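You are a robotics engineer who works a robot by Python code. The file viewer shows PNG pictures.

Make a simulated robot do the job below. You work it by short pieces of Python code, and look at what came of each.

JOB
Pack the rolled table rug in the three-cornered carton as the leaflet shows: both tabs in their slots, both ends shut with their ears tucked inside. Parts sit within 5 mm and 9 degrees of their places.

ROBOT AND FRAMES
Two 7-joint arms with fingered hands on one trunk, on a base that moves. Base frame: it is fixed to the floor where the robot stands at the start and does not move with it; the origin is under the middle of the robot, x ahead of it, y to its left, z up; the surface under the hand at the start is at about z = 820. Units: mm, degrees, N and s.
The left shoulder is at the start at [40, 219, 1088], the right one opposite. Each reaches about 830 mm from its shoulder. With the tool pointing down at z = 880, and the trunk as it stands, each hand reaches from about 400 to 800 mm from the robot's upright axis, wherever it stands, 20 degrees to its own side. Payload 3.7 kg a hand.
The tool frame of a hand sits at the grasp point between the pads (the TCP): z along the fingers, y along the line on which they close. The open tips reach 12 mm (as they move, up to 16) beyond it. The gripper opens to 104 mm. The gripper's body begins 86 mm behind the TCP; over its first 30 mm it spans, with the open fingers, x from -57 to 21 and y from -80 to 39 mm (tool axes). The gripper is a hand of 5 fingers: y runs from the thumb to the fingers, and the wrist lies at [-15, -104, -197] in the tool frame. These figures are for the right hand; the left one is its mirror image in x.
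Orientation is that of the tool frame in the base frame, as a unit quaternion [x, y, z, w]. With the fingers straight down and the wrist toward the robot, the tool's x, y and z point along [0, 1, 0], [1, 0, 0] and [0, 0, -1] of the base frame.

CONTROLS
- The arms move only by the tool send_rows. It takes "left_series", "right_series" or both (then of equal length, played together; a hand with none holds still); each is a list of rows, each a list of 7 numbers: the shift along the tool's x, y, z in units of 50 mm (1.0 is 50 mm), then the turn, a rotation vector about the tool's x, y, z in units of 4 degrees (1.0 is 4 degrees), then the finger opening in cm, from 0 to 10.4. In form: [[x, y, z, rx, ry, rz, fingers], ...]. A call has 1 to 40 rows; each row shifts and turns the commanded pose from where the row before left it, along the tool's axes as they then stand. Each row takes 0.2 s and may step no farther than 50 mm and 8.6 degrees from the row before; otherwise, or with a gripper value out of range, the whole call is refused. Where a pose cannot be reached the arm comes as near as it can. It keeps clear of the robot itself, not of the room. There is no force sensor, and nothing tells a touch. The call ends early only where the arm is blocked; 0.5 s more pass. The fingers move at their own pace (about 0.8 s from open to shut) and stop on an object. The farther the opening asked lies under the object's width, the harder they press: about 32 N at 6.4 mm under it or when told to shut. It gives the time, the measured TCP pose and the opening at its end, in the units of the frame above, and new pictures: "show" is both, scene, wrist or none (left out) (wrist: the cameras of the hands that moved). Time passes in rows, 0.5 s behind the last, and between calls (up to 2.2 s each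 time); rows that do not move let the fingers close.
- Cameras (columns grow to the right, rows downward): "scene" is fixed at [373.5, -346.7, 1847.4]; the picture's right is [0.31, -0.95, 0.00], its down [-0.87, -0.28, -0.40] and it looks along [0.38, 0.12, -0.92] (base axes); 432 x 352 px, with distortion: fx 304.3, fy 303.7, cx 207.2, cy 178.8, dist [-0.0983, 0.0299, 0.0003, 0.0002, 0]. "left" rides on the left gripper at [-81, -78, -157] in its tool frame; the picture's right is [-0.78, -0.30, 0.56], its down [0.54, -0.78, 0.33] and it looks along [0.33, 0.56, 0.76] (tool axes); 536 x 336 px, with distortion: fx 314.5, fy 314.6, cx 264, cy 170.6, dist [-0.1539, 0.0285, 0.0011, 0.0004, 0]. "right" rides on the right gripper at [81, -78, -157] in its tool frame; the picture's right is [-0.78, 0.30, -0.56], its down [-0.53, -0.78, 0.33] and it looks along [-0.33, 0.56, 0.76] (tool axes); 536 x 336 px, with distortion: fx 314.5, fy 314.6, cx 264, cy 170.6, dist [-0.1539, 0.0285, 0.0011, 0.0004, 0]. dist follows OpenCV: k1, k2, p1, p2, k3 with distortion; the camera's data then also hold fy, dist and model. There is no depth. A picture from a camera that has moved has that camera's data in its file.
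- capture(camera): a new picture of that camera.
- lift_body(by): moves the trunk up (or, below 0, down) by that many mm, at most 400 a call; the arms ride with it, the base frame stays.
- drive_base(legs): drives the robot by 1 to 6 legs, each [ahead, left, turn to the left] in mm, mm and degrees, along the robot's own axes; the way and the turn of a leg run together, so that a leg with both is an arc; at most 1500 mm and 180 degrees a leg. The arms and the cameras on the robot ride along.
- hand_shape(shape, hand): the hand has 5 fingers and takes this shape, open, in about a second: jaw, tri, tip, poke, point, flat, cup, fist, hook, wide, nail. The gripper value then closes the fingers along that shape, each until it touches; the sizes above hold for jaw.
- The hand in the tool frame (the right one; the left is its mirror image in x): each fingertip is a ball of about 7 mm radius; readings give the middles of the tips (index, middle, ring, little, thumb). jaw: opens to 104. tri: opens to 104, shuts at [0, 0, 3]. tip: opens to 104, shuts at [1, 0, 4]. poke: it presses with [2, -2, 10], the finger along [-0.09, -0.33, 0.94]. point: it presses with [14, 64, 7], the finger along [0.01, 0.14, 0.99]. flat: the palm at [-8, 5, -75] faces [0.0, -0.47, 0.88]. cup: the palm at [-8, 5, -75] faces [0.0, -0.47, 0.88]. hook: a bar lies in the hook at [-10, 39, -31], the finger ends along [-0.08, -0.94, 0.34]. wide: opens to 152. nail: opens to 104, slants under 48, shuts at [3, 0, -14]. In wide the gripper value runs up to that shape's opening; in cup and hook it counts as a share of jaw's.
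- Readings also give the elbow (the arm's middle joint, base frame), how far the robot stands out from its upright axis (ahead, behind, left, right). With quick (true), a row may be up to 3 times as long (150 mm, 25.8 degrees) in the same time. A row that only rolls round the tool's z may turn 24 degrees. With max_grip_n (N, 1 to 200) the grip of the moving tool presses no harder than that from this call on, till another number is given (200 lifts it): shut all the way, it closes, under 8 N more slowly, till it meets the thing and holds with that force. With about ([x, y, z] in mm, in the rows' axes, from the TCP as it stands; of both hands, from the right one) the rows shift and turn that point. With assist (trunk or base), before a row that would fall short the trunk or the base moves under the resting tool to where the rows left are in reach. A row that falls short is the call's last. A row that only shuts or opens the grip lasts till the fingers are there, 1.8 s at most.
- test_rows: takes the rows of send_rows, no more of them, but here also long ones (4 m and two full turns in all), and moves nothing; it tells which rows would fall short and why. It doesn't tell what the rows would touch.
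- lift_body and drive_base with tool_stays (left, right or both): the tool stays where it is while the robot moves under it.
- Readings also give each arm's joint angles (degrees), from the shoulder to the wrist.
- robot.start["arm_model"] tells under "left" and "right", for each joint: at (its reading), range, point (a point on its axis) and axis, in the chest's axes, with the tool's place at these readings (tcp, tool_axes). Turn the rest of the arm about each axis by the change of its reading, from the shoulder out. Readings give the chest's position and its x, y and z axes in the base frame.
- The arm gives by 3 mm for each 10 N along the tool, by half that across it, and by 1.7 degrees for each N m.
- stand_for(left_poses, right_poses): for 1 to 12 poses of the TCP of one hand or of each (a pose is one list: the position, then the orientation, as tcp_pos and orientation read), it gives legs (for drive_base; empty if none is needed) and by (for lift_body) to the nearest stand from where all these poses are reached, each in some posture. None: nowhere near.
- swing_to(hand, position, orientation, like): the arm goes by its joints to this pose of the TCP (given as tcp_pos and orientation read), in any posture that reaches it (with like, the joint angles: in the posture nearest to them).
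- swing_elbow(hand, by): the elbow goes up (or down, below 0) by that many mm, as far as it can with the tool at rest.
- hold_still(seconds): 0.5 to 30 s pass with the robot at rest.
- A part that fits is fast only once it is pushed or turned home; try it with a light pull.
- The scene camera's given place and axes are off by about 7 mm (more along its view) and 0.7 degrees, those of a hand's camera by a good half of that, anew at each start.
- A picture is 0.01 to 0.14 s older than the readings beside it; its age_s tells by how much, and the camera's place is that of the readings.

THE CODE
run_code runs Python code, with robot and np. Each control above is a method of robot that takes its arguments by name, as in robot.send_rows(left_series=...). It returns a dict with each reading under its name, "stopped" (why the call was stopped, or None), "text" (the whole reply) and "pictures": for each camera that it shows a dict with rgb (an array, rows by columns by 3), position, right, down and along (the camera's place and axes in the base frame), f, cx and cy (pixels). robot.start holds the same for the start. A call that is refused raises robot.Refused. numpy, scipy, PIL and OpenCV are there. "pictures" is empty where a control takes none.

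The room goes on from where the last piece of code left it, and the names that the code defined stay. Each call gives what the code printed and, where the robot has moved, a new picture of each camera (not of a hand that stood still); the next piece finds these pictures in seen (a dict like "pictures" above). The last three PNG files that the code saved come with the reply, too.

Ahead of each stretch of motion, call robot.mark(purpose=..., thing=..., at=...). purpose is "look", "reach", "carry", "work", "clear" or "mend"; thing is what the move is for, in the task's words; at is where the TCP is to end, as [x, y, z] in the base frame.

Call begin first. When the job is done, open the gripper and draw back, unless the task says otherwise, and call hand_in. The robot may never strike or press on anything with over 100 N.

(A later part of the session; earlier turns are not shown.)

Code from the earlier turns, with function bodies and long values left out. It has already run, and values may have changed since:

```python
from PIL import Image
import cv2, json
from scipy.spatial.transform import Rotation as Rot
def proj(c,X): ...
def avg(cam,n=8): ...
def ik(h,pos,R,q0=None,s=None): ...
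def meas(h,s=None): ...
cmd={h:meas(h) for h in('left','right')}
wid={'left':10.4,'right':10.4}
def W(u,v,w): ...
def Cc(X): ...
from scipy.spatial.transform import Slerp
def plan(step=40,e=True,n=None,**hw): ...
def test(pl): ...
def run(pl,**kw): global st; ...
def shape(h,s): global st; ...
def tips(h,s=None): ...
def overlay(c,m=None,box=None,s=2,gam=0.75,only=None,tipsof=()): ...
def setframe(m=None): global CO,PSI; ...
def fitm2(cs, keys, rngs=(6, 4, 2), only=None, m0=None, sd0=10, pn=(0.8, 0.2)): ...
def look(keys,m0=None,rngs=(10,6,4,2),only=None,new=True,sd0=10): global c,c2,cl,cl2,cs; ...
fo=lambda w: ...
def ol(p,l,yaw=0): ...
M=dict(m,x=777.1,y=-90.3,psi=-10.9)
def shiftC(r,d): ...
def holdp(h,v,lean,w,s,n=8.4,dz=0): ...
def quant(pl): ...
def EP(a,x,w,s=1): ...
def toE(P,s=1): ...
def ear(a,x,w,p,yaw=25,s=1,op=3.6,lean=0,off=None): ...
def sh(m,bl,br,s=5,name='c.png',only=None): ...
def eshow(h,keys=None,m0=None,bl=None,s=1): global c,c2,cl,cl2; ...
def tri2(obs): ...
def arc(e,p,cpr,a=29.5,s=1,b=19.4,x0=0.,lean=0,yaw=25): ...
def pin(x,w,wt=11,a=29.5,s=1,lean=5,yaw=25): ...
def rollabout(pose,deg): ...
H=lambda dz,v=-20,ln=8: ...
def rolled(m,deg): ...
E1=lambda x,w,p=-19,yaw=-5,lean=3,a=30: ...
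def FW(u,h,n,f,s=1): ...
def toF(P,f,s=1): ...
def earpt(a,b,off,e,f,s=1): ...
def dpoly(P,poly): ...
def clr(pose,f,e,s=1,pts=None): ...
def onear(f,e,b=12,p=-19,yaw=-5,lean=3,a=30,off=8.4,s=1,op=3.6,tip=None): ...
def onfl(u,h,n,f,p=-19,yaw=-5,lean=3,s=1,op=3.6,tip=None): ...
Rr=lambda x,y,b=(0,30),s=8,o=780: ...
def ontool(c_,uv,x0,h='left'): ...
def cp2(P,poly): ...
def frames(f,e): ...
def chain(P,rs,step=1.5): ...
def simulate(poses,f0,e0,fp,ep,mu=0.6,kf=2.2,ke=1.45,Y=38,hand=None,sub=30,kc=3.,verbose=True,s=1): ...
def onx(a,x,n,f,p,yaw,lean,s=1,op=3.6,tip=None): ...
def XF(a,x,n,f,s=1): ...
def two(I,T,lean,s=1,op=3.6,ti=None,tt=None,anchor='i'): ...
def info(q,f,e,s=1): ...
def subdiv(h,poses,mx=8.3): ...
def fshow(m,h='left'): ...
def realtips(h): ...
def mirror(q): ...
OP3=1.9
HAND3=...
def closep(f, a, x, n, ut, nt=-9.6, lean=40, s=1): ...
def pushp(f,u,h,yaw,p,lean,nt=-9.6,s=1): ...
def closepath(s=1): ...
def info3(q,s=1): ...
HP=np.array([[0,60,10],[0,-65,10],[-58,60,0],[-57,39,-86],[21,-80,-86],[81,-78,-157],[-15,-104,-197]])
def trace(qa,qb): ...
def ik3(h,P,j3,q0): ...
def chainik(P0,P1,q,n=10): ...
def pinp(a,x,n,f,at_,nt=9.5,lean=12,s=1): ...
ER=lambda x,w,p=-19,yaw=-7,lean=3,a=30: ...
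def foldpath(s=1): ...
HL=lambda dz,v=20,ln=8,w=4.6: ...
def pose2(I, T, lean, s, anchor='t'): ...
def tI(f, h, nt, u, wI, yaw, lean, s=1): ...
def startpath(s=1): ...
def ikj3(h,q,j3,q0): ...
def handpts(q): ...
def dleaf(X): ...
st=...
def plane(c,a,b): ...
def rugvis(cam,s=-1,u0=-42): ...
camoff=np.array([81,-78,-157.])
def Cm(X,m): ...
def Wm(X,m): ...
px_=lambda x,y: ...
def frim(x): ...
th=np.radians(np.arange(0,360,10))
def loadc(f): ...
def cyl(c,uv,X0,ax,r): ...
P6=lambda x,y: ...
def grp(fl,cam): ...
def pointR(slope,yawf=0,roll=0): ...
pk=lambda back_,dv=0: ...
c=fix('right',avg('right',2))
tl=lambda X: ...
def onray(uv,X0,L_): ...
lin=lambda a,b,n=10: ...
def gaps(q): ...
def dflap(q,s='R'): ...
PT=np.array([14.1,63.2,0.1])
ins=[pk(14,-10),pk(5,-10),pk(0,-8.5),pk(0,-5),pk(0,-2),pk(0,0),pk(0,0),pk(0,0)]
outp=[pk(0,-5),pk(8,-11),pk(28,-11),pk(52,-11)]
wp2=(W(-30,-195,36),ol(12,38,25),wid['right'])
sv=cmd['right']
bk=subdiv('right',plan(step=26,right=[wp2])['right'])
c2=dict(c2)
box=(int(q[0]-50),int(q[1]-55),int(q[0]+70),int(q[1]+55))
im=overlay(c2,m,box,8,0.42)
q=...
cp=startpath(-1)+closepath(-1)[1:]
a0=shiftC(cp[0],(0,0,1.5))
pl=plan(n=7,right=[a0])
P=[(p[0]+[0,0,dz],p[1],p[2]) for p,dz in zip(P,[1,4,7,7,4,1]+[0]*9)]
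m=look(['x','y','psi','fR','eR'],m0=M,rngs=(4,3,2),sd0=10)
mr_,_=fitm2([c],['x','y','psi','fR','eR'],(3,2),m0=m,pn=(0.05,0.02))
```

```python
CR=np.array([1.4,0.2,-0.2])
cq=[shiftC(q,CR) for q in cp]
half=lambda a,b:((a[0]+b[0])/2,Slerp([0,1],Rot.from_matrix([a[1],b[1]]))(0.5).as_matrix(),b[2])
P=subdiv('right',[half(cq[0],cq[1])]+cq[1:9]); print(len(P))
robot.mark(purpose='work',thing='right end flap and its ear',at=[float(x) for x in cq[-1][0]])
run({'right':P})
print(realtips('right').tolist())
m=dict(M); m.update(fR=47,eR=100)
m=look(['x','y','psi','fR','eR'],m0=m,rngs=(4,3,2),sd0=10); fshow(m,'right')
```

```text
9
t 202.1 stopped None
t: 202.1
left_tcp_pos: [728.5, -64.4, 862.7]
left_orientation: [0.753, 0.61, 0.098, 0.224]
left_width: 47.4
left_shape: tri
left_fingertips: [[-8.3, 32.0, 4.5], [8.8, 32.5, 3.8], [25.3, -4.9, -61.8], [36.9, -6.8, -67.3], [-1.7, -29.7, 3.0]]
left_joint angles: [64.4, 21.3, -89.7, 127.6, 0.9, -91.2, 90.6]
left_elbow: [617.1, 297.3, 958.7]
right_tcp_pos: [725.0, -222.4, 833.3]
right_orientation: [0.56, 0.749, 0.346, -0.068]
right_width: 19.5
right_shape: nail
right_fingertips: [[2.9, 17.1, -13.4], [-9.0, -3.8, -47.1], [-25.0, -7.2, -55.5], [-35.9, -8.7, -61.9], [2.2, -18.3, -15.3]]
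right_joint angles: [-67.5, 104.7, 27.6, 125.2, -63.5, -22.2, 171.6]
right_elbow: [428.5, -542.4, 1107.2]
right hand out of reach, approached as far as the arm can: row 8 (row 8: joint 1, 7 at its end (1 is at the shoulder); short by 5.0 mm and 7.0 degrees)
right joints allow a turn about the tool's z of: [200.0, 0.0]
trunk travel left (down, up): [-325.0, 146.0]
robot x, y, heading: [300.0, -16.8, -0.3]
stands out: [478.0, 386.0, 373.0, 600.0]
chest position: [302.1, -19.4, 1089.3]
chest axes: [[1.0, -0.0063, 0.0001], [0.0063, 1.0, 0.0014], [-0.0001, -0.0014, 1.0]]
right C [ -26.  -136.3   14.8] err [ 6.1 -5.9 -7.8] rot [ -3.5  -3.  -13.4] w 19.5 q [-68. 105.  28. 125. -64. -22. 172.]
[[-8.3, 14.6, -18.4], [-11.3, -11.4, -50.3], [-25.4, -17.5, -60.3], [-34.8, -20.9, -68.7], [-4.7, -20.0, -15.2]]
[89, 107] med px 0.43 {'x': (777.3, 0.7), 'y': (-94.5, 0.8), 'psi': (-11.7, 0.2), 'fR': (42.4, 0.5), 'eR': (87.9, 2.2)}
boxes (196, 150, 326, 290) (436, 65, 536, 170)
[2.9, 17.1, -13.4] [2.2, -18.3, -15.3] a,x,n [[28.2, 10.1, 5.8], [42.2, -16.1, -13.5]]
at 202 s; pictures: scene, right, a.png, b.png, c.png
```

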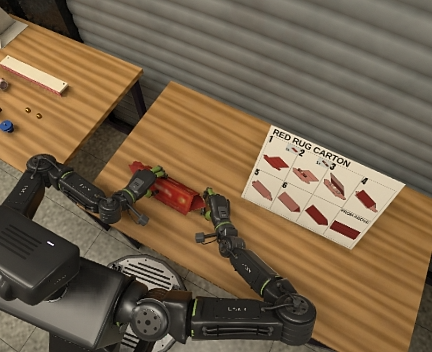

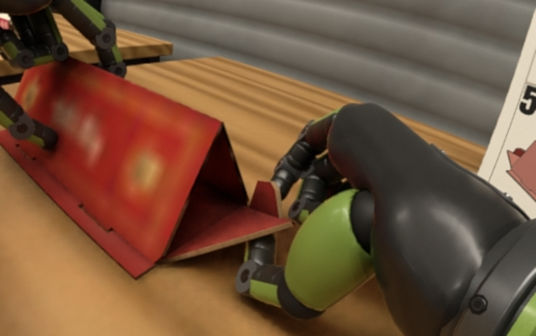

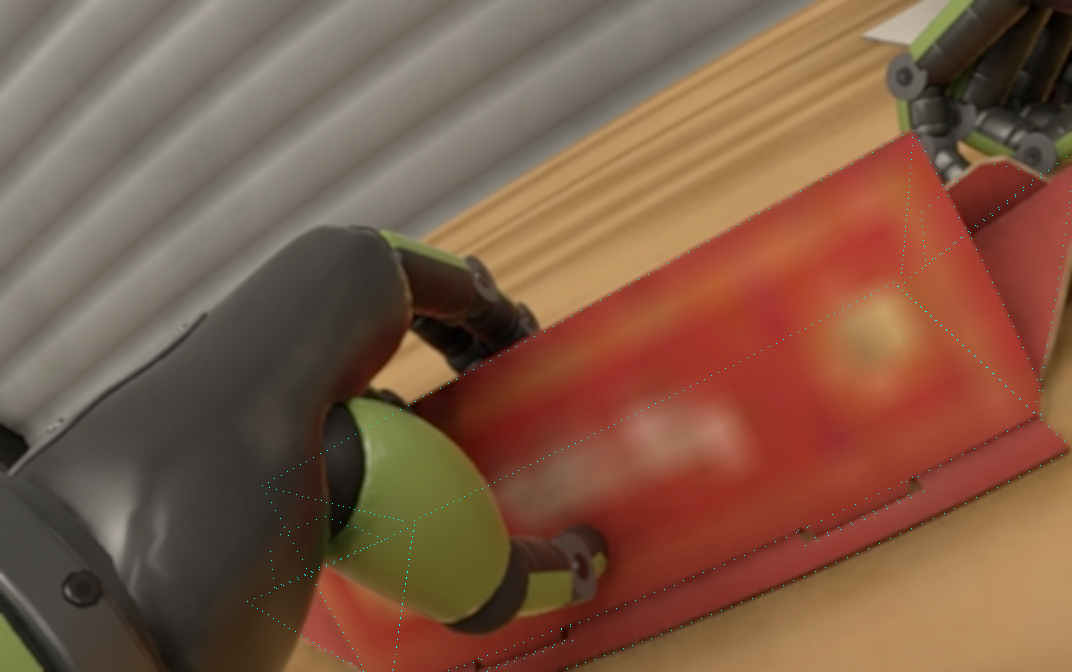

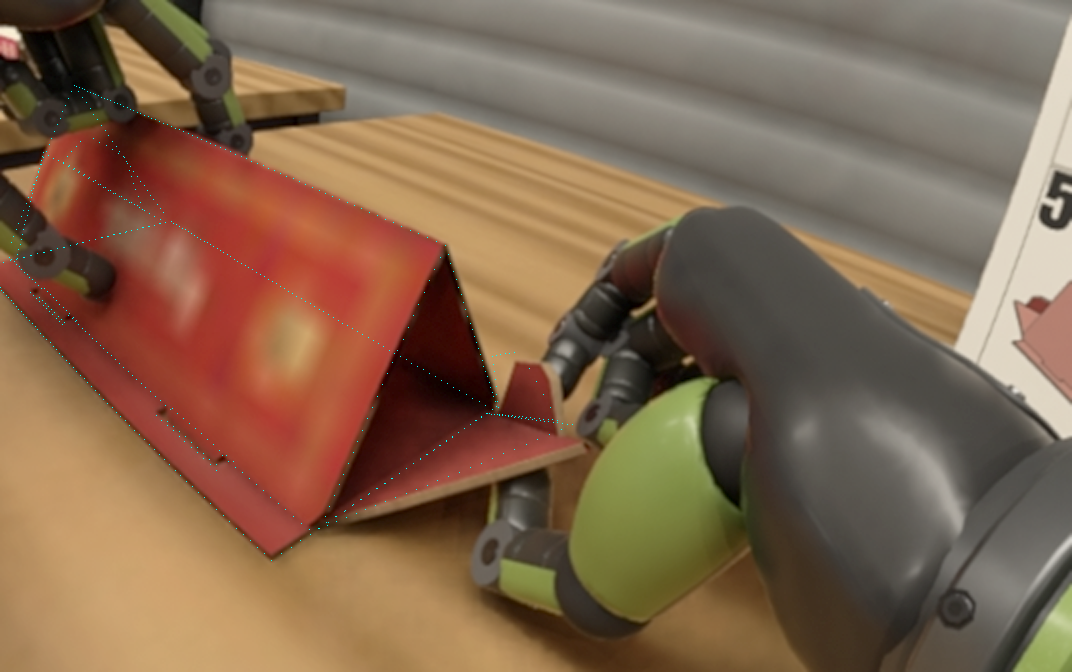

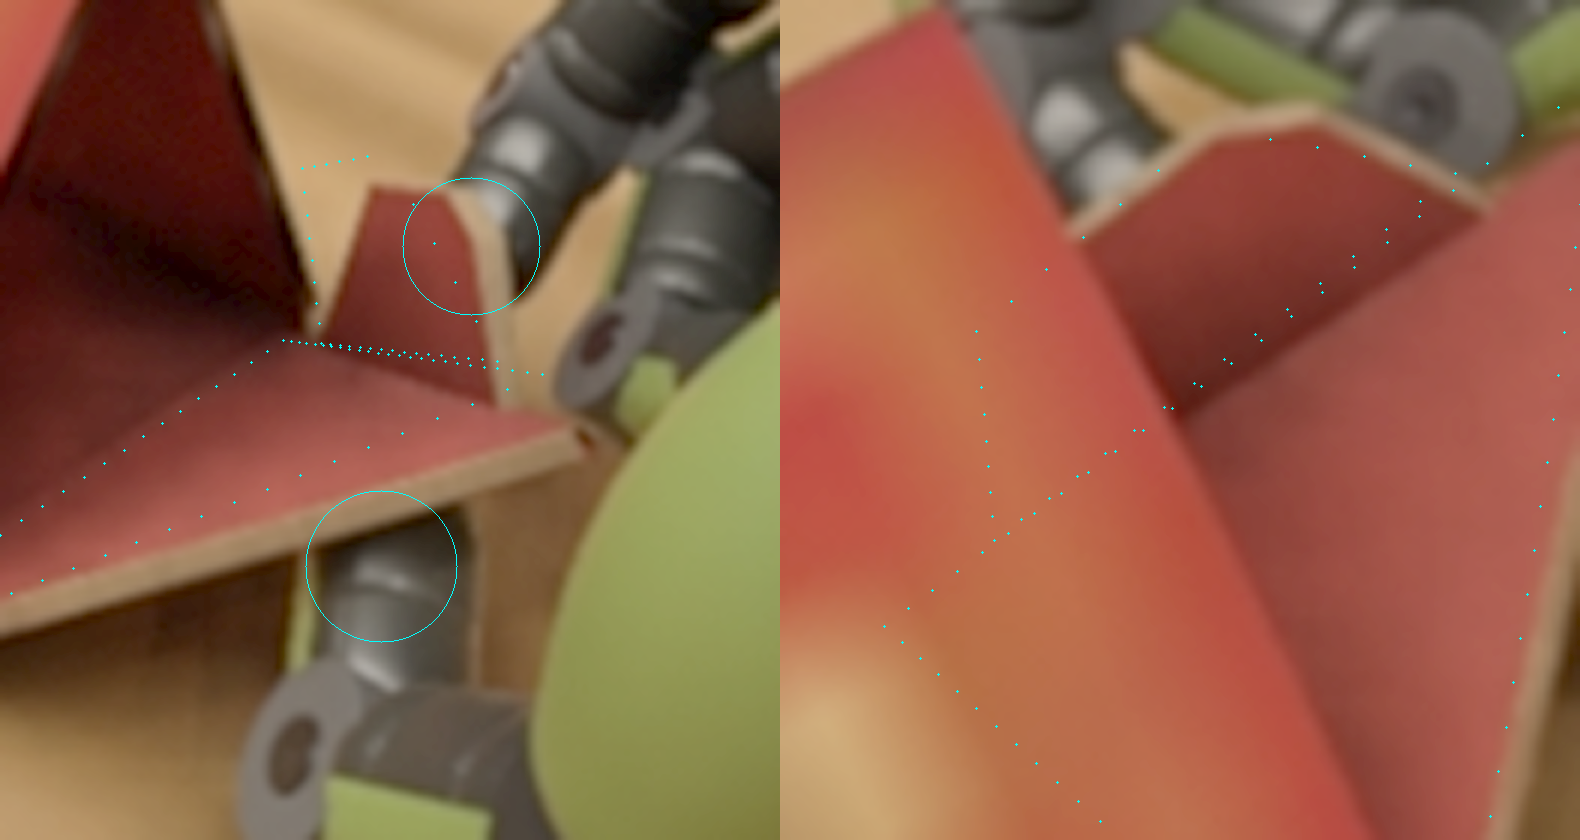

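```python
import re,json
def testtips(h,row):
    t=robot.test_rows(**{h+'_series':[row]})['text']; return np.array(json.loads(re.search(r'base frame\): (\[\[.*\]\])',t).group(1)))
T0_=testtips('right',[0,0,0,0,0,0,OP3])
ftr=np.array([[2.9,16,-13.8],[-9,-4,-47],[-25.2,-7,-55.5],[-36,-8.3,-61.8],[2,-18,-15.5]])
pm,Rm=meas('right')
print('meas',(T0_-(pm+ftr@Rm.T)).round(1).tolist())
print('row8',(T0_-(P[7][0]+ftr@P[7][1].T)).round(1).tolist())
# tool axes of the commanded pose from long shifts
Rax=np.array([(testtips('right',[*(np.eye(3)[i]*20),0,0,0,OP3])-T0_).mean(0)/1000 for i in range(3)]).T
U,_,Vt=np.linalg.svd(Rax); Rax=U@Vt; print(np.degrees(Rot.from_matrix(Rax@Rm.T).as_rotvec()).round(2),np.degrees(Rot.from_matrix(Rax@P[7][1].T).as_rotvec()).round(2))
m.update(fR=36,eR=77); m=look(['x','y','psi','fR','eR'],m0=m,rngs=(4,3,2),sd0=10,new=False); fshow(m,'right')
```

```text
meas [[0.8, -2.8, 3.8], [-0.3, -3.0, 3.6], [-0.1, -2.7, 2.5], [-0.0, -3.2, 3.6], [0.1, -2.6, 3.0]]
row8 [[3.8, -6.6, -1.3], [-2.8, -2.9, 0.1], [-5.6, -3.2, -0.2], [-7.6, -4.1, 1.5], [1.7, -2.1, -1.6]]
[0.06 0.1  0.18] [-2.65  0.35 -9.28]
[89, 111] med px 0.41 {'x': (777.5, 0.7), 'y': (-94.5, 0.8), 'psi': (-11.7, 0.2), 'fR': (37.6, 0.4), 'eR': (82.4, 1.2)}
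boxes (196, 150, 326, 290) (436, 66, 536, 171)
[2.9, 17.1, -13.4] [2.2, -18.3, -15.3] a,x,n [[27.6, 9.8, 9.2], [43.1, -15.7, -10.0]]
at 202 s; pictures: scene, a.png, b.png, c.png
```

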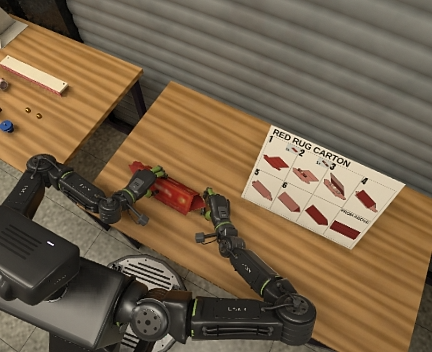

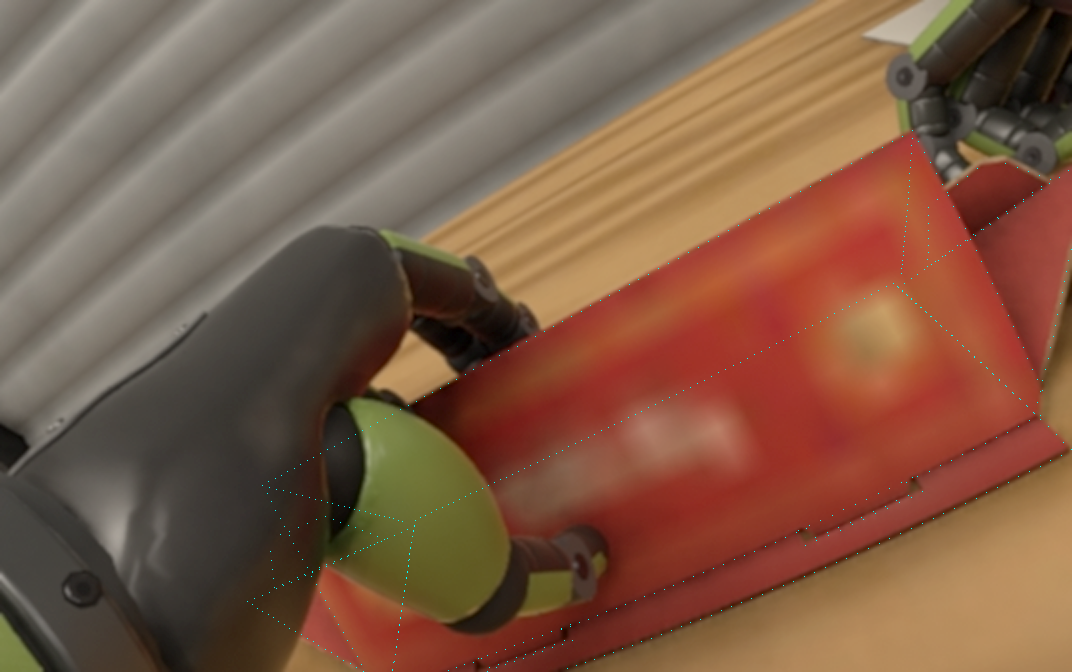

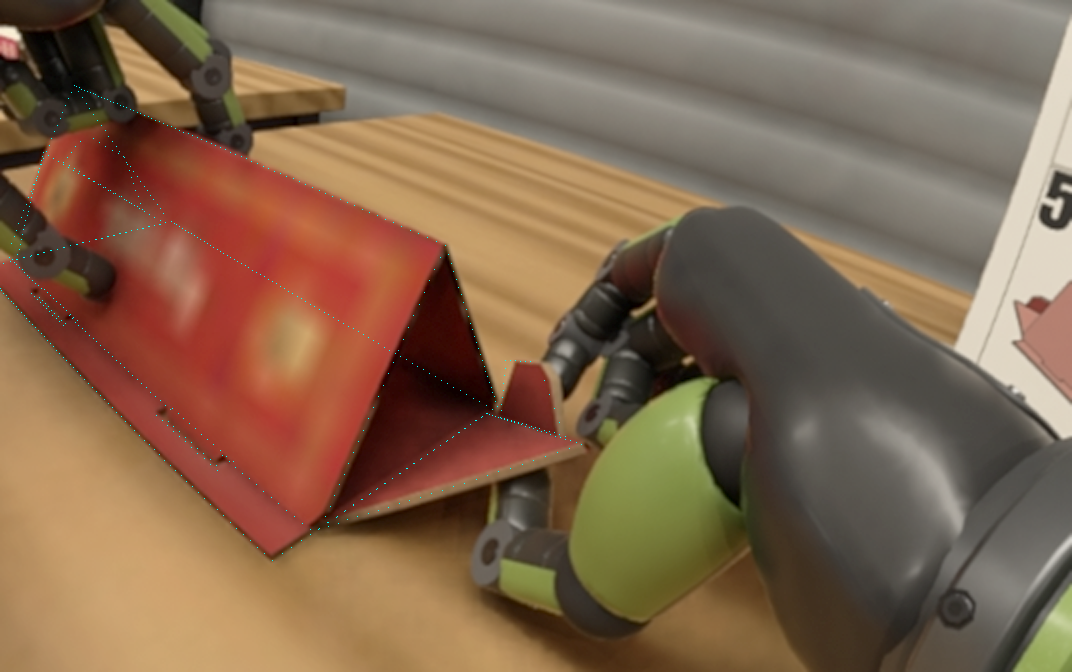

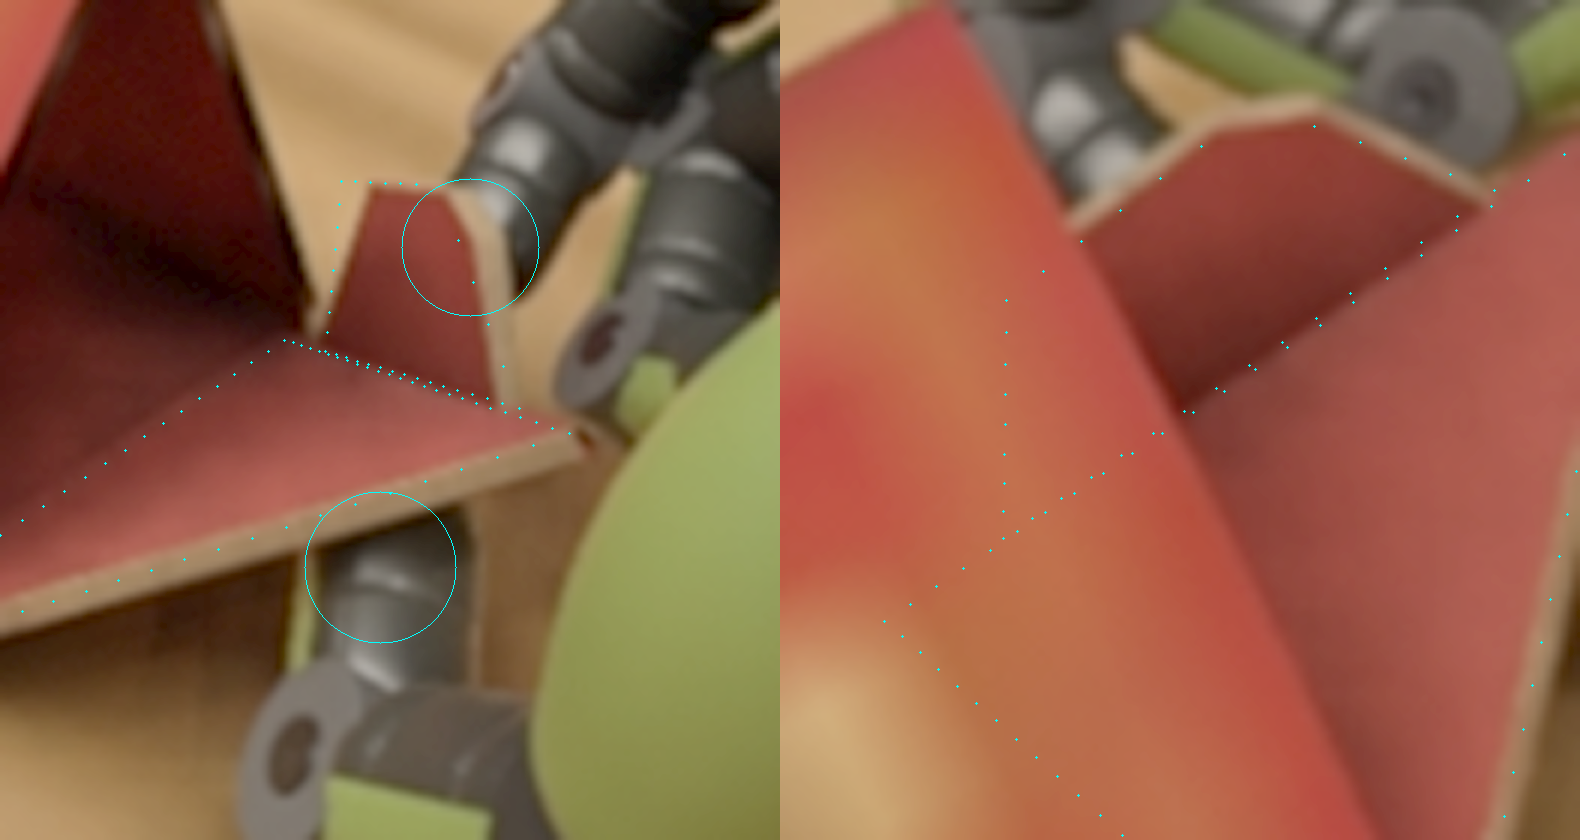

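```python
cmd['right']=(pm+np.array([0.1,-2.9,3.3]),Rax); wid['right']=OP3
M.update(x=777.6,y=-94.3,psi=-11.65); setframe(M)
def flatpath(s=1):
    return [closep(38,29,12,8,49,lean=29,s=s),closep(39,31,12,8,53,lean=29,s=s),closep(41,32,9.5,9.5,53.5,lean=32,s=s),closep(44,32.5,6.5,10.5,53,lean=35,s=s),closep(48,33,5.2,11,52,lean=38,s=s),closep(53,33,5.2,11,51,lean=40,s=s),closep(58,33,5.2,11,50,lean=42,s=s),closep(62,33,5.5,10.5,48.5,lean=44,s=s),
      pushp(66,-44,46.5,-31,11,46,s=s),pushp(71,-44,45,-22,11,48,s=s),pushp(77,-44,43.5,-13,11,50,s=s),pushp(83,-44,42,-5,11,52,s=s),pushp(88,-44,41,2,10,53,s=s),pushp(92,-44,40,7,10,54,s=s)]
fp2=flatpath(-1)
for q in fp2: info3(q,-1)
curq=(pm,Rm,OP3)
log=simulate([curq]+fp2,37.6,82,17,76,hand=HAND3,s=-1)
Pq=subdiv('right',fp2); print(len(Pq)); test({'right':Pq})
qq=np.array(st['right_joint angles'],float)
for j3 in (25,18):
    qq=np.array(st['right_joint angles'],float); o=[]
    for q in Pq:
        qq,e=ikj3('right',q,j3,qq); o.append(f"({qq[0]:.0f},{qq[1]:.0f}|{qq[4]:.0f},{qq[5]:.0f},{qq[6]:.0f})")
    print(j3,' '.join(o))
```

```text
yaw 29 pitch 20 idx [ -14. -140.   34.] th [ -41. -155.   24.] tube gap {'idx': 19, 'th': 41, 'mid': 47, 'ring': 64} table gap {'idx': 27, 'th': 13, 'mid': 40, 'ring': 38} cam [-141. -209.  155.]
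yaw 32 pitch 17 idx [ -15. -141.   36.] th [ -42. -158.   27.] tube gap {'idx': 20, 'th': 42, 'mid': 47, 'ring': 64} table gap {'idx': 29, 'th': 18, 'mid': 43, 'ring': 40} cam [-132. -214.  164.]
yaw 36 pitch 17 idx [ -18. -138.   38.] th [ -43. -158.   29.] tube gap {'idx': 17, 'th': 41, 'mid': 45, 'ring': 61} table gap {'idx': 31, 'th': 20, 'mid': 43, 'ring': 40} cam [-123. -227.  166.]
yaw 40 pitch 16 idx [ -21. -135.   39.] th [ -45. -156.   31.] tube gap {'idx': 13, 'th': 38, 'mid': 41, 'ring': 57} table gap {'idx': 32, 'th': 22, 'mid': 44, 'ring': 40} cam [-113. -234.  170.]
yaw 40 pitch 15 idx [ -22. -132.   41.] th [ -46. -153.   33.] tube gap {'idx': 10, 'th': 35, 'mid': 38, 'ring': 53} table gap {'idx': 34, 'th': 24, 'mid': 44, 'ring': 39} cam [-106. -237.  172.]
yaw 40 pitch 13 idx [ -22. -128.   43.] th [ -46. -149.   36.] tube gap {'idx': 7, 'th': 31, 'mid': 36, 'ring': 50} table gap {'idx': 36, 'th': 27, 'mid': 45, 'ring': 40} cam [-100. -234.  177.]
yaw 40 pitch 11 idx [ -22. -124.   44.] th [ -46. -146.   38.] tube gap {'idx': 3, 'th': 27, 'mid': 33, 'ring': 47} table gap {'idx': 37, 'th': 29, 'mid': 46, 'ring': 40} cam [ -94. -232.  181.]
yaw 38 pitch 11 idx [ -22. -122.   45.] th [ -47. -142.   39.] tube gap {'idx': 1, 'th': 23, 'mid': 31, 'ring': 45} table gap {'idx': 38, 'th': 30, 'mid': 46, 'ring': 39} cam [ -93. -230.  182.]
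yaw 31 pitch 11 idx [ -17. -121.   46.] th [ -44. -138.   40.] tube gap {'idx': 2, 'th': 21, 'mid': 32, 'ring': 46} table gap {'idx': 39, 'th': 31, 'mid': 46, 'ring': 39} cam [ -97. -225.  181.]
yaw 22 pitch 11 idx [ -14. -121.   47.] th [ -44. -134.   41.] tube gap {'idx': 5, 'th': 18, 'mid': 33, 'ring': 47} table gap {'idx': 40, 'th': 32, 'mid': 45, 'ring': 38} cam [-107. -216.  180.]
yaw 13 pitch 11 idx [ -13. -121.   48.] th [ -44. -130.   41.] tube gap {'idx': 6, 'th': 13, 'mid': 32, 'ring': 47} table gap {'idx': 40, 'th': 33, 'mid': 45, 'ring': 37} cam [-118. -206.  179.]
yaw 5 pitch 11 idx [ -12. -121.   48.] th [ -44. -125.   42.] tube gap {'idx': 7, 'th': 8, 'mid': 31, 'ring': 46} table gap {'idx': 41, 'th': 33, 'mid': 45, 'ring': 36} cam [-127. -196.  177.]
yaw -2 pitch 10 idx [ -11. -122.   47.] th [ -44. -121.   42.] tube gap {'idx': 7, 'th': 3, 'mid': 30, 'ring': 45} table gap {'idx': 40, 'th': 33, 'mid': 44, 'ring': 35} cam [-132. -184.  177.]
yaw -7 pitch 10 idx [ -12. -122.   47.] th [ -44. -119.   42.] tube gap {'idx': 7, 'th': 0, 'mid': 29, 'ring': 44} table gap {'idx': 40, 'th': 33, 'mid': 43, 'ring': 34} cam [-138. -176.  176.]
0 f 38 e 77 rest 17 76 A: dv 10.4 D 2.0  idx-flap:6 idx-ear:0.2N([28.0, 11.0], '') th-flap:1.0N([-43.0, 42.0], '')
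1 f 37 e 76 rest 17 76 A: dv 11.0 D 2.3  idx-ear:1 th-flap:1.0N([-41.0, 49.0], '') th-ear:3
2 f 38 e 76 rest 17 76 A: dv 10.4 D 2.5  idx-ear:1 th-flap:1.0N([-42.0, 53.0], '') th-ear:2
3 f 40 e 81 rest 17 76 A: dv 8.3 D 1.2  idx-ear:0.8N([32.0, 11.0], '') th-flap:0.9N([-43.0, 54.0], '') th-ear:3
4 f 43 e 94 rest 17 76 A: dv 4.8 D -2.5  idx-flap:5 idx-ear:2.8N([32.0, 11.0], '') th-flap:0.6N([-45.0, 53.0], '') th-ear:4
5 f 47 e 100 rest 17 76 A: dv 2.0 D -4.0  idx-flap:5 idx-ear:3.5N([33.0, 11.0], '') th-flap:0.8N([-46.0, 52.0], '') th-ear:6
6 f 52 e 100 rest 17 76 A: dv -0.9 D -3.9  idx-flap:5 idx-ear:3.4N([33.0, 11.0], '') th-flap:0.9N([-46.0, 51.0], '')
7 f 57 e 100 rest 19 76 A: dv -3.8 D -3.9  idx-flap:5 idx-ear:3.4N([33.0, 11.0], '') th-flap:1.1N([-46.0, 50.0], '')
8 f 61 e 98 rest 23 76 A: dv -6.1 D -3.6  idx-flap:5 idx-ear:3.3N([33.0, 11.0], '') th-flap:1.1N([-47.0, 49.0], '')
9 f 65 e 95 rest 27 76 A: dv -8.6 D -2.4 ('in', np.float64(1.4)) idx-ear:3 th-flap:2.0N([-44.0, 47.0], 'slip')
10 f 70 e 94 rest 32 76 A: dv -11.5 D -2.4 ('in', np.float64(1.3)) idx-ear:6 th-flap:2.0N([-44.0, 45.0], 'slip')
11 f 76 e 92 rest 38 76 A: dv -15.0 D -2.4 ('in', np.float64(0.0)) th-flap:2.1N([-44.0, 44.0], 'slip')
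12 f 82 e 90 rest 44 76 A: dv -18.3 D -2.5 ('in', np.float64(0.3)) th-flap:2.1N([-44.0, 42.0], 'slip')
13 f 87 e 88 rest 49 76 A: dv -21.0 D -2.5 ('in', np.float64(0.3)) th-flap:2.1N([-44.0, 41.0], 'slip')
14 f 91 e 87 rest 53 76 A: dv -23.0 D -2.5 ('in', np.float64(0.3)) th-flap:2.2N([-44.0, 40.0], 'slip')
17
every row is in reach
right fingertips at the last pose, as now bent (base frame): [[742.0, -211.0, 866.0], [710.0, -236.0, 872.0], [703.0, -250.0, 863.0], [699.0, -262.0, 858.0], [709.0, -201.0, 860.0]]
25 (-62,106|-67,-16,176) (-60,107|-72,-9,183) (-58,108|-120,-5,232) (-59,110|-152,-13,265) (-60,113|-158,-20,273) (-60,114|-158,-24,275) (-60,116|-159,-25,279) (-61,117|-159,-26,282) (-61,117|-156,-26,281) (-61,115|-145,-21,273) (-61,113|-133,-17,264) (-62,112|-117,-15,248) (-62,111|-95,-15,228) (-63,110|-74,-17,209) (-65,111|-53,-25,191) (-65,113|-41,-35,184) (-65,117|-38,-43,185)
18 (-58,110|-70,-20,182) (-55,111|-76,-14,189) (-53,112|-104,-9,218) (-55,114|-135,-16,249) (-56,117|-144,-22,261) (-57,119|-145,-26,265) (-57,120|-146,-27,269) (-57,121|-147,-28,272) (-57,121|-144,-28,271) (-57,120|-132,-24,263) (-57,118|-122,-21,254) (-57,116|-108,-19,242) (-58,115|-91,-19,227) (-58,115|-76,-21,213) (-60,115|-56,-29,197) (-62,117|-45,-38,190) (-64,120|-40,-47,189)
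at 202 s; pictures: scene
```

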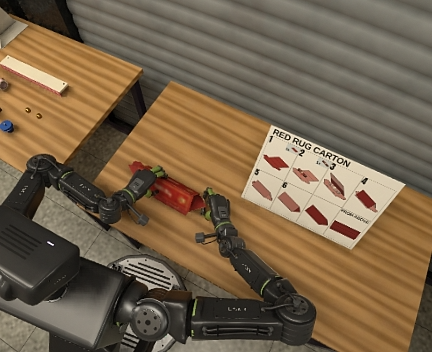

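```python
def flatpath(s=1):
    return [closep(38,28,12.5,7,48.5,lean=27,s=s),closep(39,28,14,5,53.5,lean=26,s=s),closep(41,29,13,6.5,55.5,lean=29,s=s),closep(43,30.5,9.5,9,55,lean=32,s=s),closep(45,32,6.5,10.5,54,lean=35,s=s),closep(48,33,5.2,11,52.5,lean=38,s=s),closep(53,33,5.2,11,51,lean=40,s=s),closep(58,33,5.2,11,50,lean=42,s=s),closep(62,33,5.5,10.5,48.5,lean=44,s=s),
      pushp(66,-44,46.5,-31,11,46,s=s),pushp(71,-44,45,-22,11,48,s=s),pushp(77,-44,43.5,-13,11,50,s=s),pushp(83,-44,42,-5,11,52,s=s),pushp(88,-44,41,2,10,53,s=s),pushp(92,-44,40,7,10,54,s=s)]
fp2=flatpath(-1)
for q in fp2[:7]: info3(q,-1)
log=simulate([curq]+fp2[:9],37.6,82,17,76,hand=HAND3,s=-1)
Pq=subdiv('right',fp2); print(len(Pq)); test({'right':Pq})
qq=np.array(st['right_joint angles'],float); o=[]
for q in Pq:
    qq,e=ik('right',q[0],q[1],qq); o.append(f"({qq[0]:.0f},{qq[1]:.0f},{qq[2]:.0f}|{qq[4]:.0f},{qq[5]:.0f},{qq[6]:.0f}{' !%.0f'%e if e>.5 else ''})")
print(' '.join(o))
qq=np.array(st['right_joint angles'],float); o=[]
for q in Pq:
    qq,e=ikj3('right',q,24,qq); o.append(f"({qq[0]:.0f},{qq[1]:.0f}|{qq[4]:.0f},{qq[5]:.0f},{qq[6]:.0f})")
print(' '.join(o))
```

```text
yaw 27 pitch 18 idx [ -13. -140.   33.] th [ -41. -155.   23.] tube gap {'idx': 20, 'th': 40, 'mid': 46, 'ring': 63} table gap {'idx': 26, 'th': 14, 'mid': 40, 'ring': 39} cam [-141. -200.  158.]
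yaw 31 pitch 10 idx [ -12. -141.   33.] th [ -39. -159.   27.] tube gap {'idx': 21, 'th': 42, 'mid': 47, 'ring': 64} table gap {'idx': 25, 'th': 18, 'mid': 42, 'ring': 41} cam [-121. -197.  176.]
yaw 36 pitch 10 idx [ -13. -140.   35.] th [ -39. -159.   30.] tube gap {'idx': 19, 'th': 42, 'mid': 46, 'ring': 63} table gap {'idx': 28, 'th': 21, 'mid': 43, 'ring': 41} cam [-110. -210.  180.]
yaw 40 pitch 12 idx [ -17. -136.   38.] th [ -41. -158.   31.] tube gap {'idx': 15, 'th': 41, 'mid': 43, 'ring': 59} table gap {'idx': 30, 'th': 23, 'mid': 44, 'ring': 41} cam [-107. -224.  178.]
yaw 42 pitch 13 idx [ -20. -134.   40.] th [ -44. -156.   32.] tube gap {'idx': 12, 'th': 38, 'mid': 40, 'ring': 55} table gap {'idx': 32, 'th': 23, 'mid': 44, 'ring': 40} cam [-105. -233.  175.]
yaw 41 pitch 14 idx [ -22. -132.   41.] th [ -46. -153.   33.] tube gap {'idx': 10, 'th': 35, 'mid': 38, 'ring': 53} table gap {'idx': 34, 'th': 25, 'mid': 44, 'ring': 39} cam [-104. -237.  174.]
yaw 40 pitch 13 idx [ -22. -128.   43.] th [ -46. -149.   36.] tube gap {'idx': 7, 'th': 31, 'mid': 36, 'ring': 50} table gap {'idx': 36, 'th': 27, 'mid': 45, 'ring': 40} cam [-100. -234.  177.]
0 f 38 e 77 rest 17 76 A: dv 10.4 D 2.0  idx-flap:6 idx-ear:0.2N([28.0, 11.0], '') th-flap:1.0N([-43.0, 42.0], '')
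1 f 37 e 76 rest 17 76 A: dv 11.0 D 2.3  idx-ear:2 th-flap:1.0N([-41.0, 49.0], '') th-ear:3
2 f 38 e 76 rest 17 76 A: dv 10.4 D 2.5  idx-ear:4 th-flap:1.0N([-39.0, 54.0], '') th-ear:1
3 f 40 e 76 rest 17 76 A: dv 9.2 D 2.7  idx-ear:3 th-flap:1.0N([-39.0, 56.0], '') th-ear:1
4 f 42 e 81 rest 17 76 A: dv 7.1 D 1.5  idx-ear:0.7N([30.0, 11.0], '') th-flap:0.9N([-41.0, 55.0], '') th-ear:2
5 f 44 e 94 rest 17 76 A: dv 4.2 D -2.4  idx-flap:5 idx-ear:2.8N([32.0, 11.0], '') th-flap:0.7N([-44.0, 54.0], '') th-ear:4
6 f 47 e 100 rest 17 76 A: dv 2.0 D -4.0  idx-flap:5 idx-ear:3.5N([33.0, 11.0], '') th-flap:0.9N([-46.0, 53.0], '') th-ear:5
7 f 52 e 100 rest 17 76 A: dv -0.9 D -3.9  idx-flap:5 idx-ear:3.4N([33.0, 11.0], '') th-flap:0.9N([-46.0, 51.0], '')
8 f 57 e 100 rest 19 76 A: dv -3.8 D -3.9  idx-flap:5 idx-ear:3.4N([33.0, 11.0], '') th-flap:1.0N([-46.0, 50.0], '')
9 f 61 e 98 rest 23 76 A: dv -6.1 D -3.6  idx-flap:5 idx-ear:3.3N([33.0, 11.0], '') th-flap:1.1N([-47.0, 49.0], '')
19
every row is in reach
right fingertips at the last pose, as now bent (base frame): [[742.0, -211.0, 866.0], [710.0, -236.0, 872.0], [703.0, -251.0, 863.0], [699.0, -262.0, 858.0], [709.0, -201.0, 860.0]]
(-61,107,24|-58,-16,169) (-55,111,19|-54,-13,168) (-52,114,18|-52,-8,169) (-51,116,18|-49,-2,169) (-62,109,34|-43,11,158) (-63,110,34|-13,17,127) (-63,112,31|3,21,111) (-63,113,29|13,23,104) (-63,113,29|14,24,105) (-63,115,29|15,25,108) (-63,115,28|19,25,106) (-63,114,28|31,20,97) (-63,112,28|42,16,88) (-63,111,27|60,14,71) (-63,110,26|84,14,48) (-60,113,21|105,19,31) (-59,117,15|122,31,20) (-60,120,14|134,41,14) (-62,122,15|139,48,12)
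(-61,107|-58,-16,168) (-58,108|-44,-10,156) (-56,110|-20,-5,135) (-54,112|63,-3,55) (-55,113|-11,9,130) (-57,114|9,16,108) (-58,115|16,22,100) (-60,115|22,24,96) (-60,116|23,25,98) (-60,117|23,26,101) (-60,117|26,26,100) (-61,116|37,21,92) (-61,114|48,18,82) (-61,113|65,15,67) (-61,111|86,15,48) (-62,111|106,17,30) (-64,111|127,26,12) (-65,113|138,35,5) (-65,117|142,44,5)
at 202 s; pictures: scene
```

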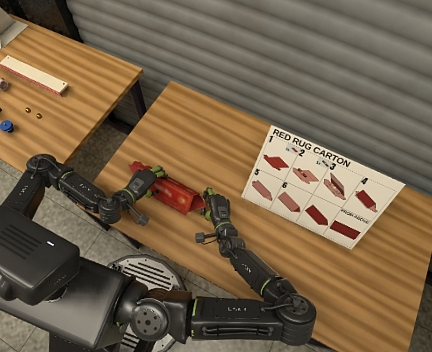

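```python
CR=np.array([0.8,0.2,0.])
Pq=subdiv('right',[shiftC(q,CR) for q in fp2[:5]]); print(len(Pq))
robot.mark(purpose='work',thing='right end flap and its ear',at=[float(x) for x in fp2[-1][0]])
run({'right':Pq})
print(realtips('right').tolist())
m=dict(M); m.update(fR=44,eR=92)
m=look(['x','y','psi','fR','eR'],m0=m,rngs=(4,3,2),sd0=10); fshow(m,'right')
```

```text
7
t 204.0 stopped None
right C [ -32.2 -137.1   22.8] err [ 1.1  0.5 -0.2] rot [0.1 0.4 0.1] w 19.5 q [-68. 109.  38. 110.  -8.  22. 121.]
[[3.3, 16.2, -13.9], [-9.1, -4.7, -46.9], [-24.9, -7.5, -55.1], [-35.9, -8.6, -61.9], [1.9, -18.9, -15.0]]
[86, 123] med px 0.39 {'x': (777.4, 0.7), 'y': (-94.5, 0.8), 'psi': (-11.7, 0.1), 'fR': (46.5, 0.3), 'eR': (96.6, 1.2)}
boxes (196, 150, 326, 290) (436, 65, 536, 170)
[2.9, 17.1, -13.4] [2.2, -18.3, -15.3] a,x,n [[29.7, 7.6, 10.4], [52.1, -8.3, -12.1]]
at 204 s; pictures: scene, right, a.png, b.png, c.png
```

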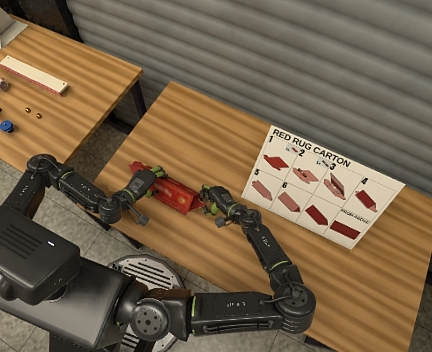

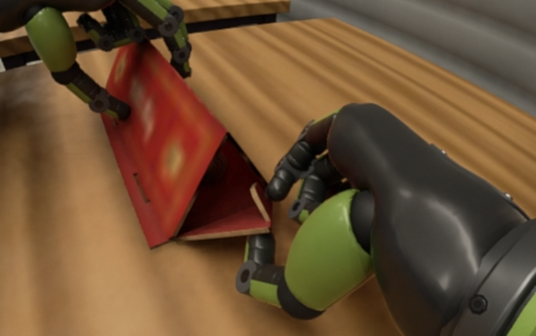

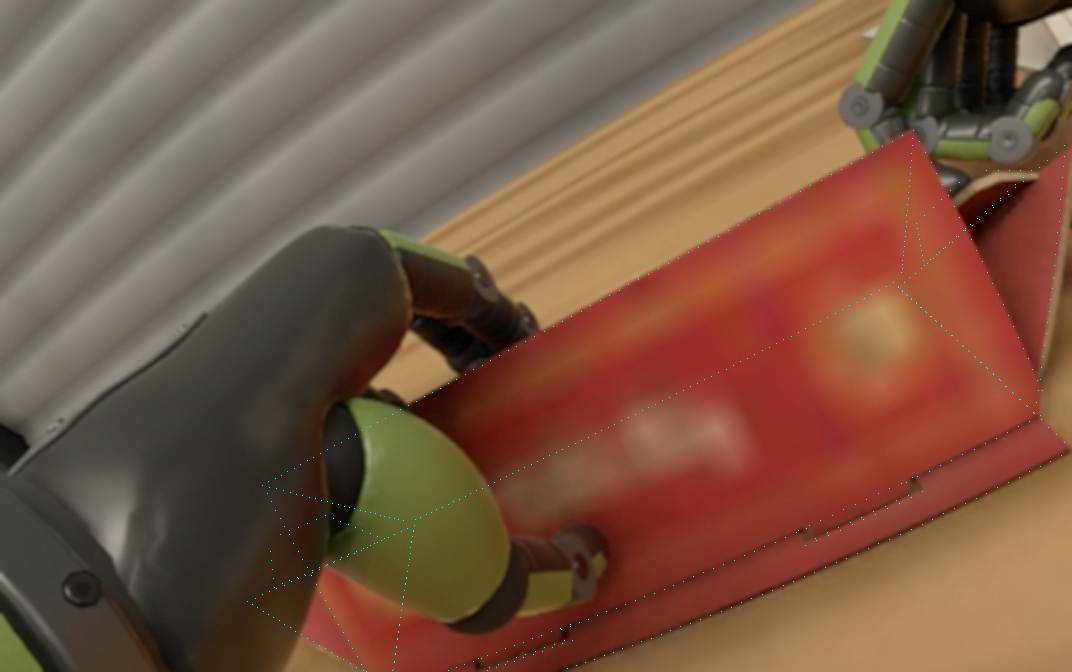

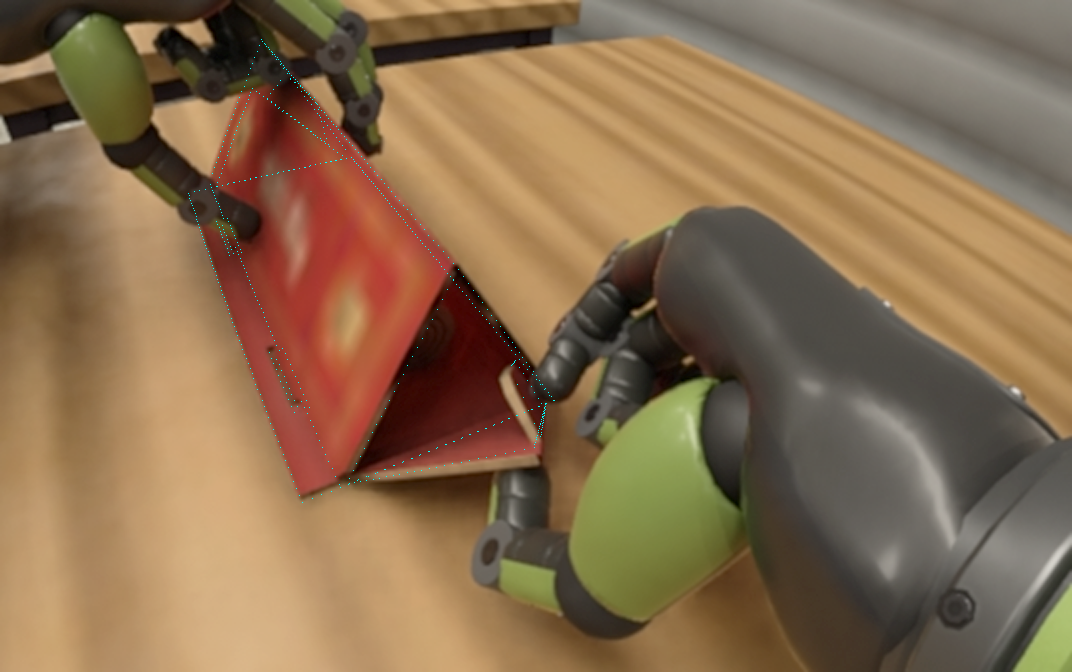

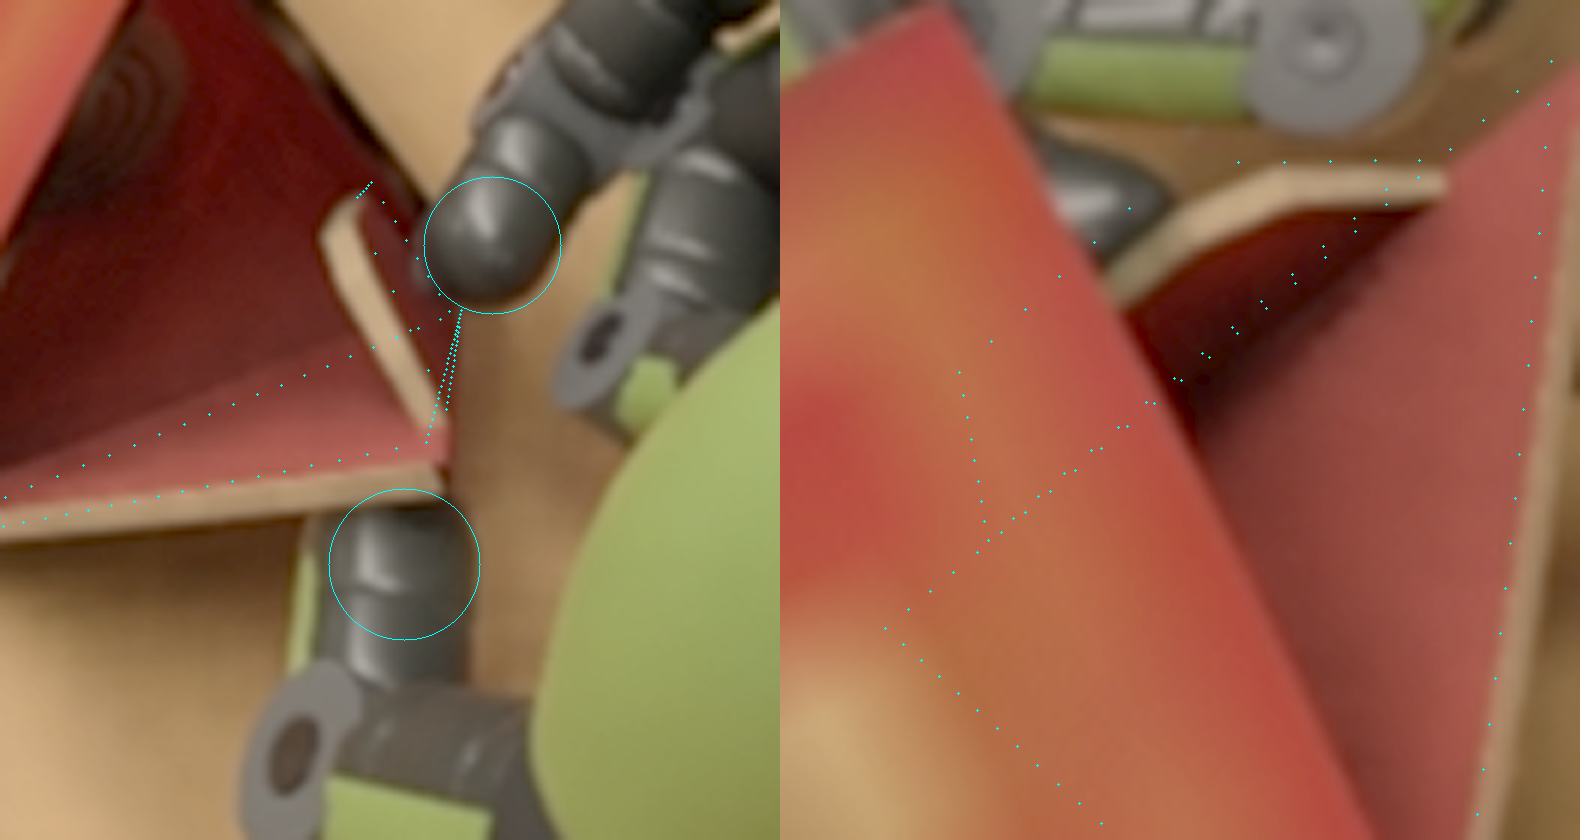

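```python
m.update(fR=45,eR=108); m=look(['x','y','psi','fR','eR'],m0=m,rngs=(3,2),sd0=10,new=False); fshow(m,'right')
rest=[closep(48,33,6.6,11,52.5,lean=38,s=-1),closep(53,33,6.6,11,51,lean=40,s=-1),closep(58,33,6.6,11,50,lean=42,s=-1),closep(62,33.5,6.8,10.5,48.5,lean=44,s=-1)]+fp2[9:]
CR=np.array([0.5,0.0,0.])
Pq=subdiv('right',[shiftC(q,CR) for q in rest]); print(len(Pq)); test({'right':Pq})
for q in Pq: info3(q,-1)
```

```text
[84, 115] med px 0.39 {'x': (777.4, 0.7), 'y': (-94.5, 0.8), 'psi': (-11.7, 0.1), 'fR': (46.5, 0.4), 'eR': (106.2, 8.5)}
boxes (196, 150, 326, 290) (436, 65, 536, 170)
[2.9, 17.1, -13.4] [2.2, -18.3, -15.3] a,x,n [[29.7, 7.6, 10.3], [52.1, -8.3, -12.1]]
12
every row is in reach
right fingertips at the last pose, as now bent (base frame): [[742.0, -211.0, 866.0], [710.0, -236.0, 872.0], [704.0, -251.0, 863.0], [700.0, -262.0, 858.0], [709.0, -202.0, 860.0]]
yaw 40 pitch 15 idx [ -20. -132.   42.] th [ -44. -153.   33.] tube gap {'idx': 11, 'th': 36, 'mid': 40, 'ring': 55} table gap {'idx': 35, 'th': 25, 'mid': 45, 'ring': 40} cam [-106. -237.  172.]
yaw 39 pitch 14 idx [ -20. -128.   43.] th [ -45. -149.   36.] tube gap {'idx': 8, 'th': 31, 'mid': 37, 'ring': 52} table gap {'idx': 36, 'th': 27, 'mid': 46, 'ring': 40} cam [-101. -235.  176.]
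yaw 39 pitch 12 idx [ -20. -125.   45.] th [ -45. -146.   38.] tube gap {'idx': 4, 'th': 28, 'mid': 34, 'ring': 49} table gap {'idx': 38, 'th': 29, 'mid': 46, 'ring': 40} cam [ -95. -233.  180.]
yaw 37 pitch 13 idx [ -20. -122.   46.] th [ -46. -142.   39.] tube gap {'idx': 2, 'th': 24, 'mid': 32, 'ring': 47} table gap {'idx': 39, 'th': 30, 'mid': 47, 'ring': 40} cam [ -96. -232.  179.]
yaw 31 pitch 11 idx [ -16. -121.   46.] th [ -44. -138.   40.] tube gap {'idx': 3, 'th': 21, 'mid': 32, 'ring': 47} table gap {'idx': 39, 'th': 31, 'mid': 46, 'ring': 39} cam [ -96. -225.  181.]
yaw 26 pitch 11 idx [ -15. -121.   46.] th [ -44. -136.   40.] tube gap {'idx': 4, 'th': 20, 'mid': 33, 'ring': 47} table gap {'idx': 39, 'th': 31, 'mid': 46, 'ring': 38} cam [-102. -221.  180.]
yaw 22 pitch 11 idx [ -14. -121.   47.] th [ -44. -134.   41.] tube gap {'idx': 5, 'th': 18, 'mid': 33, 'ring': 47} table gap {'idx': 40, 'th': 32, 'mid': 45, 'ring': 38} cam [-107. -216.  180.]
yaw 17 pitch 11 idx [ -13. -121.   47.] th [ -44. -132.   41.] tube gap {'idx': 6, 'th': 16, 'mid': 33, 'ring': 47} table gap {'idx': 40, 'th': 32, 'mid': 45, 'ring': 37} cam [-112. -212.  179.]
yaw 13 pitch 11 idx [ -12. -121.   48.] th [ -44. -130.   41.] tube gap {'idx': 6, 'th': 13, 'mid': 33, 'ring': 47} table gap {'idx': 40, 'th': 33, 'mid': 45, 'ring': 37} cam [-117. -206.  179.]
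yaw 5 pitch 11 idx [ -11. -121.   48.] th [ -44. -125.   42.] tube gap {'idx': 7, 'th': 8, 'mid': 31, 'ring': 46} table gap {'idx': 41, 'th': 33, 'mid': 45, 'ring': 36} cam [-126. -196.  177.]
yaw -2 pitch 10 idx [ -11. -122.   47.] th [ -44. -121.   42.] tube gap {'idx': 7, 'th': 3, 'mid': 30, 'ring': 45} table gap {'idx': 40, 'th': 33, 'mid': 44, 'ring': 35} cam [-132. -184.  177.]
yaw -7 pitch 10 idx [ -11. -122.   47.] th [ -44. -119.   42.] tube gap {'idx': 7, 'th': 0, 'mid': 29, 'ring': 44} table gap {'idx': 40, 'th': 33, 'mid': 43, 'ring': 34} cam [-137. -176.  176.]
at 204 s; pictures: scene, a.png, b.png, c.png
```

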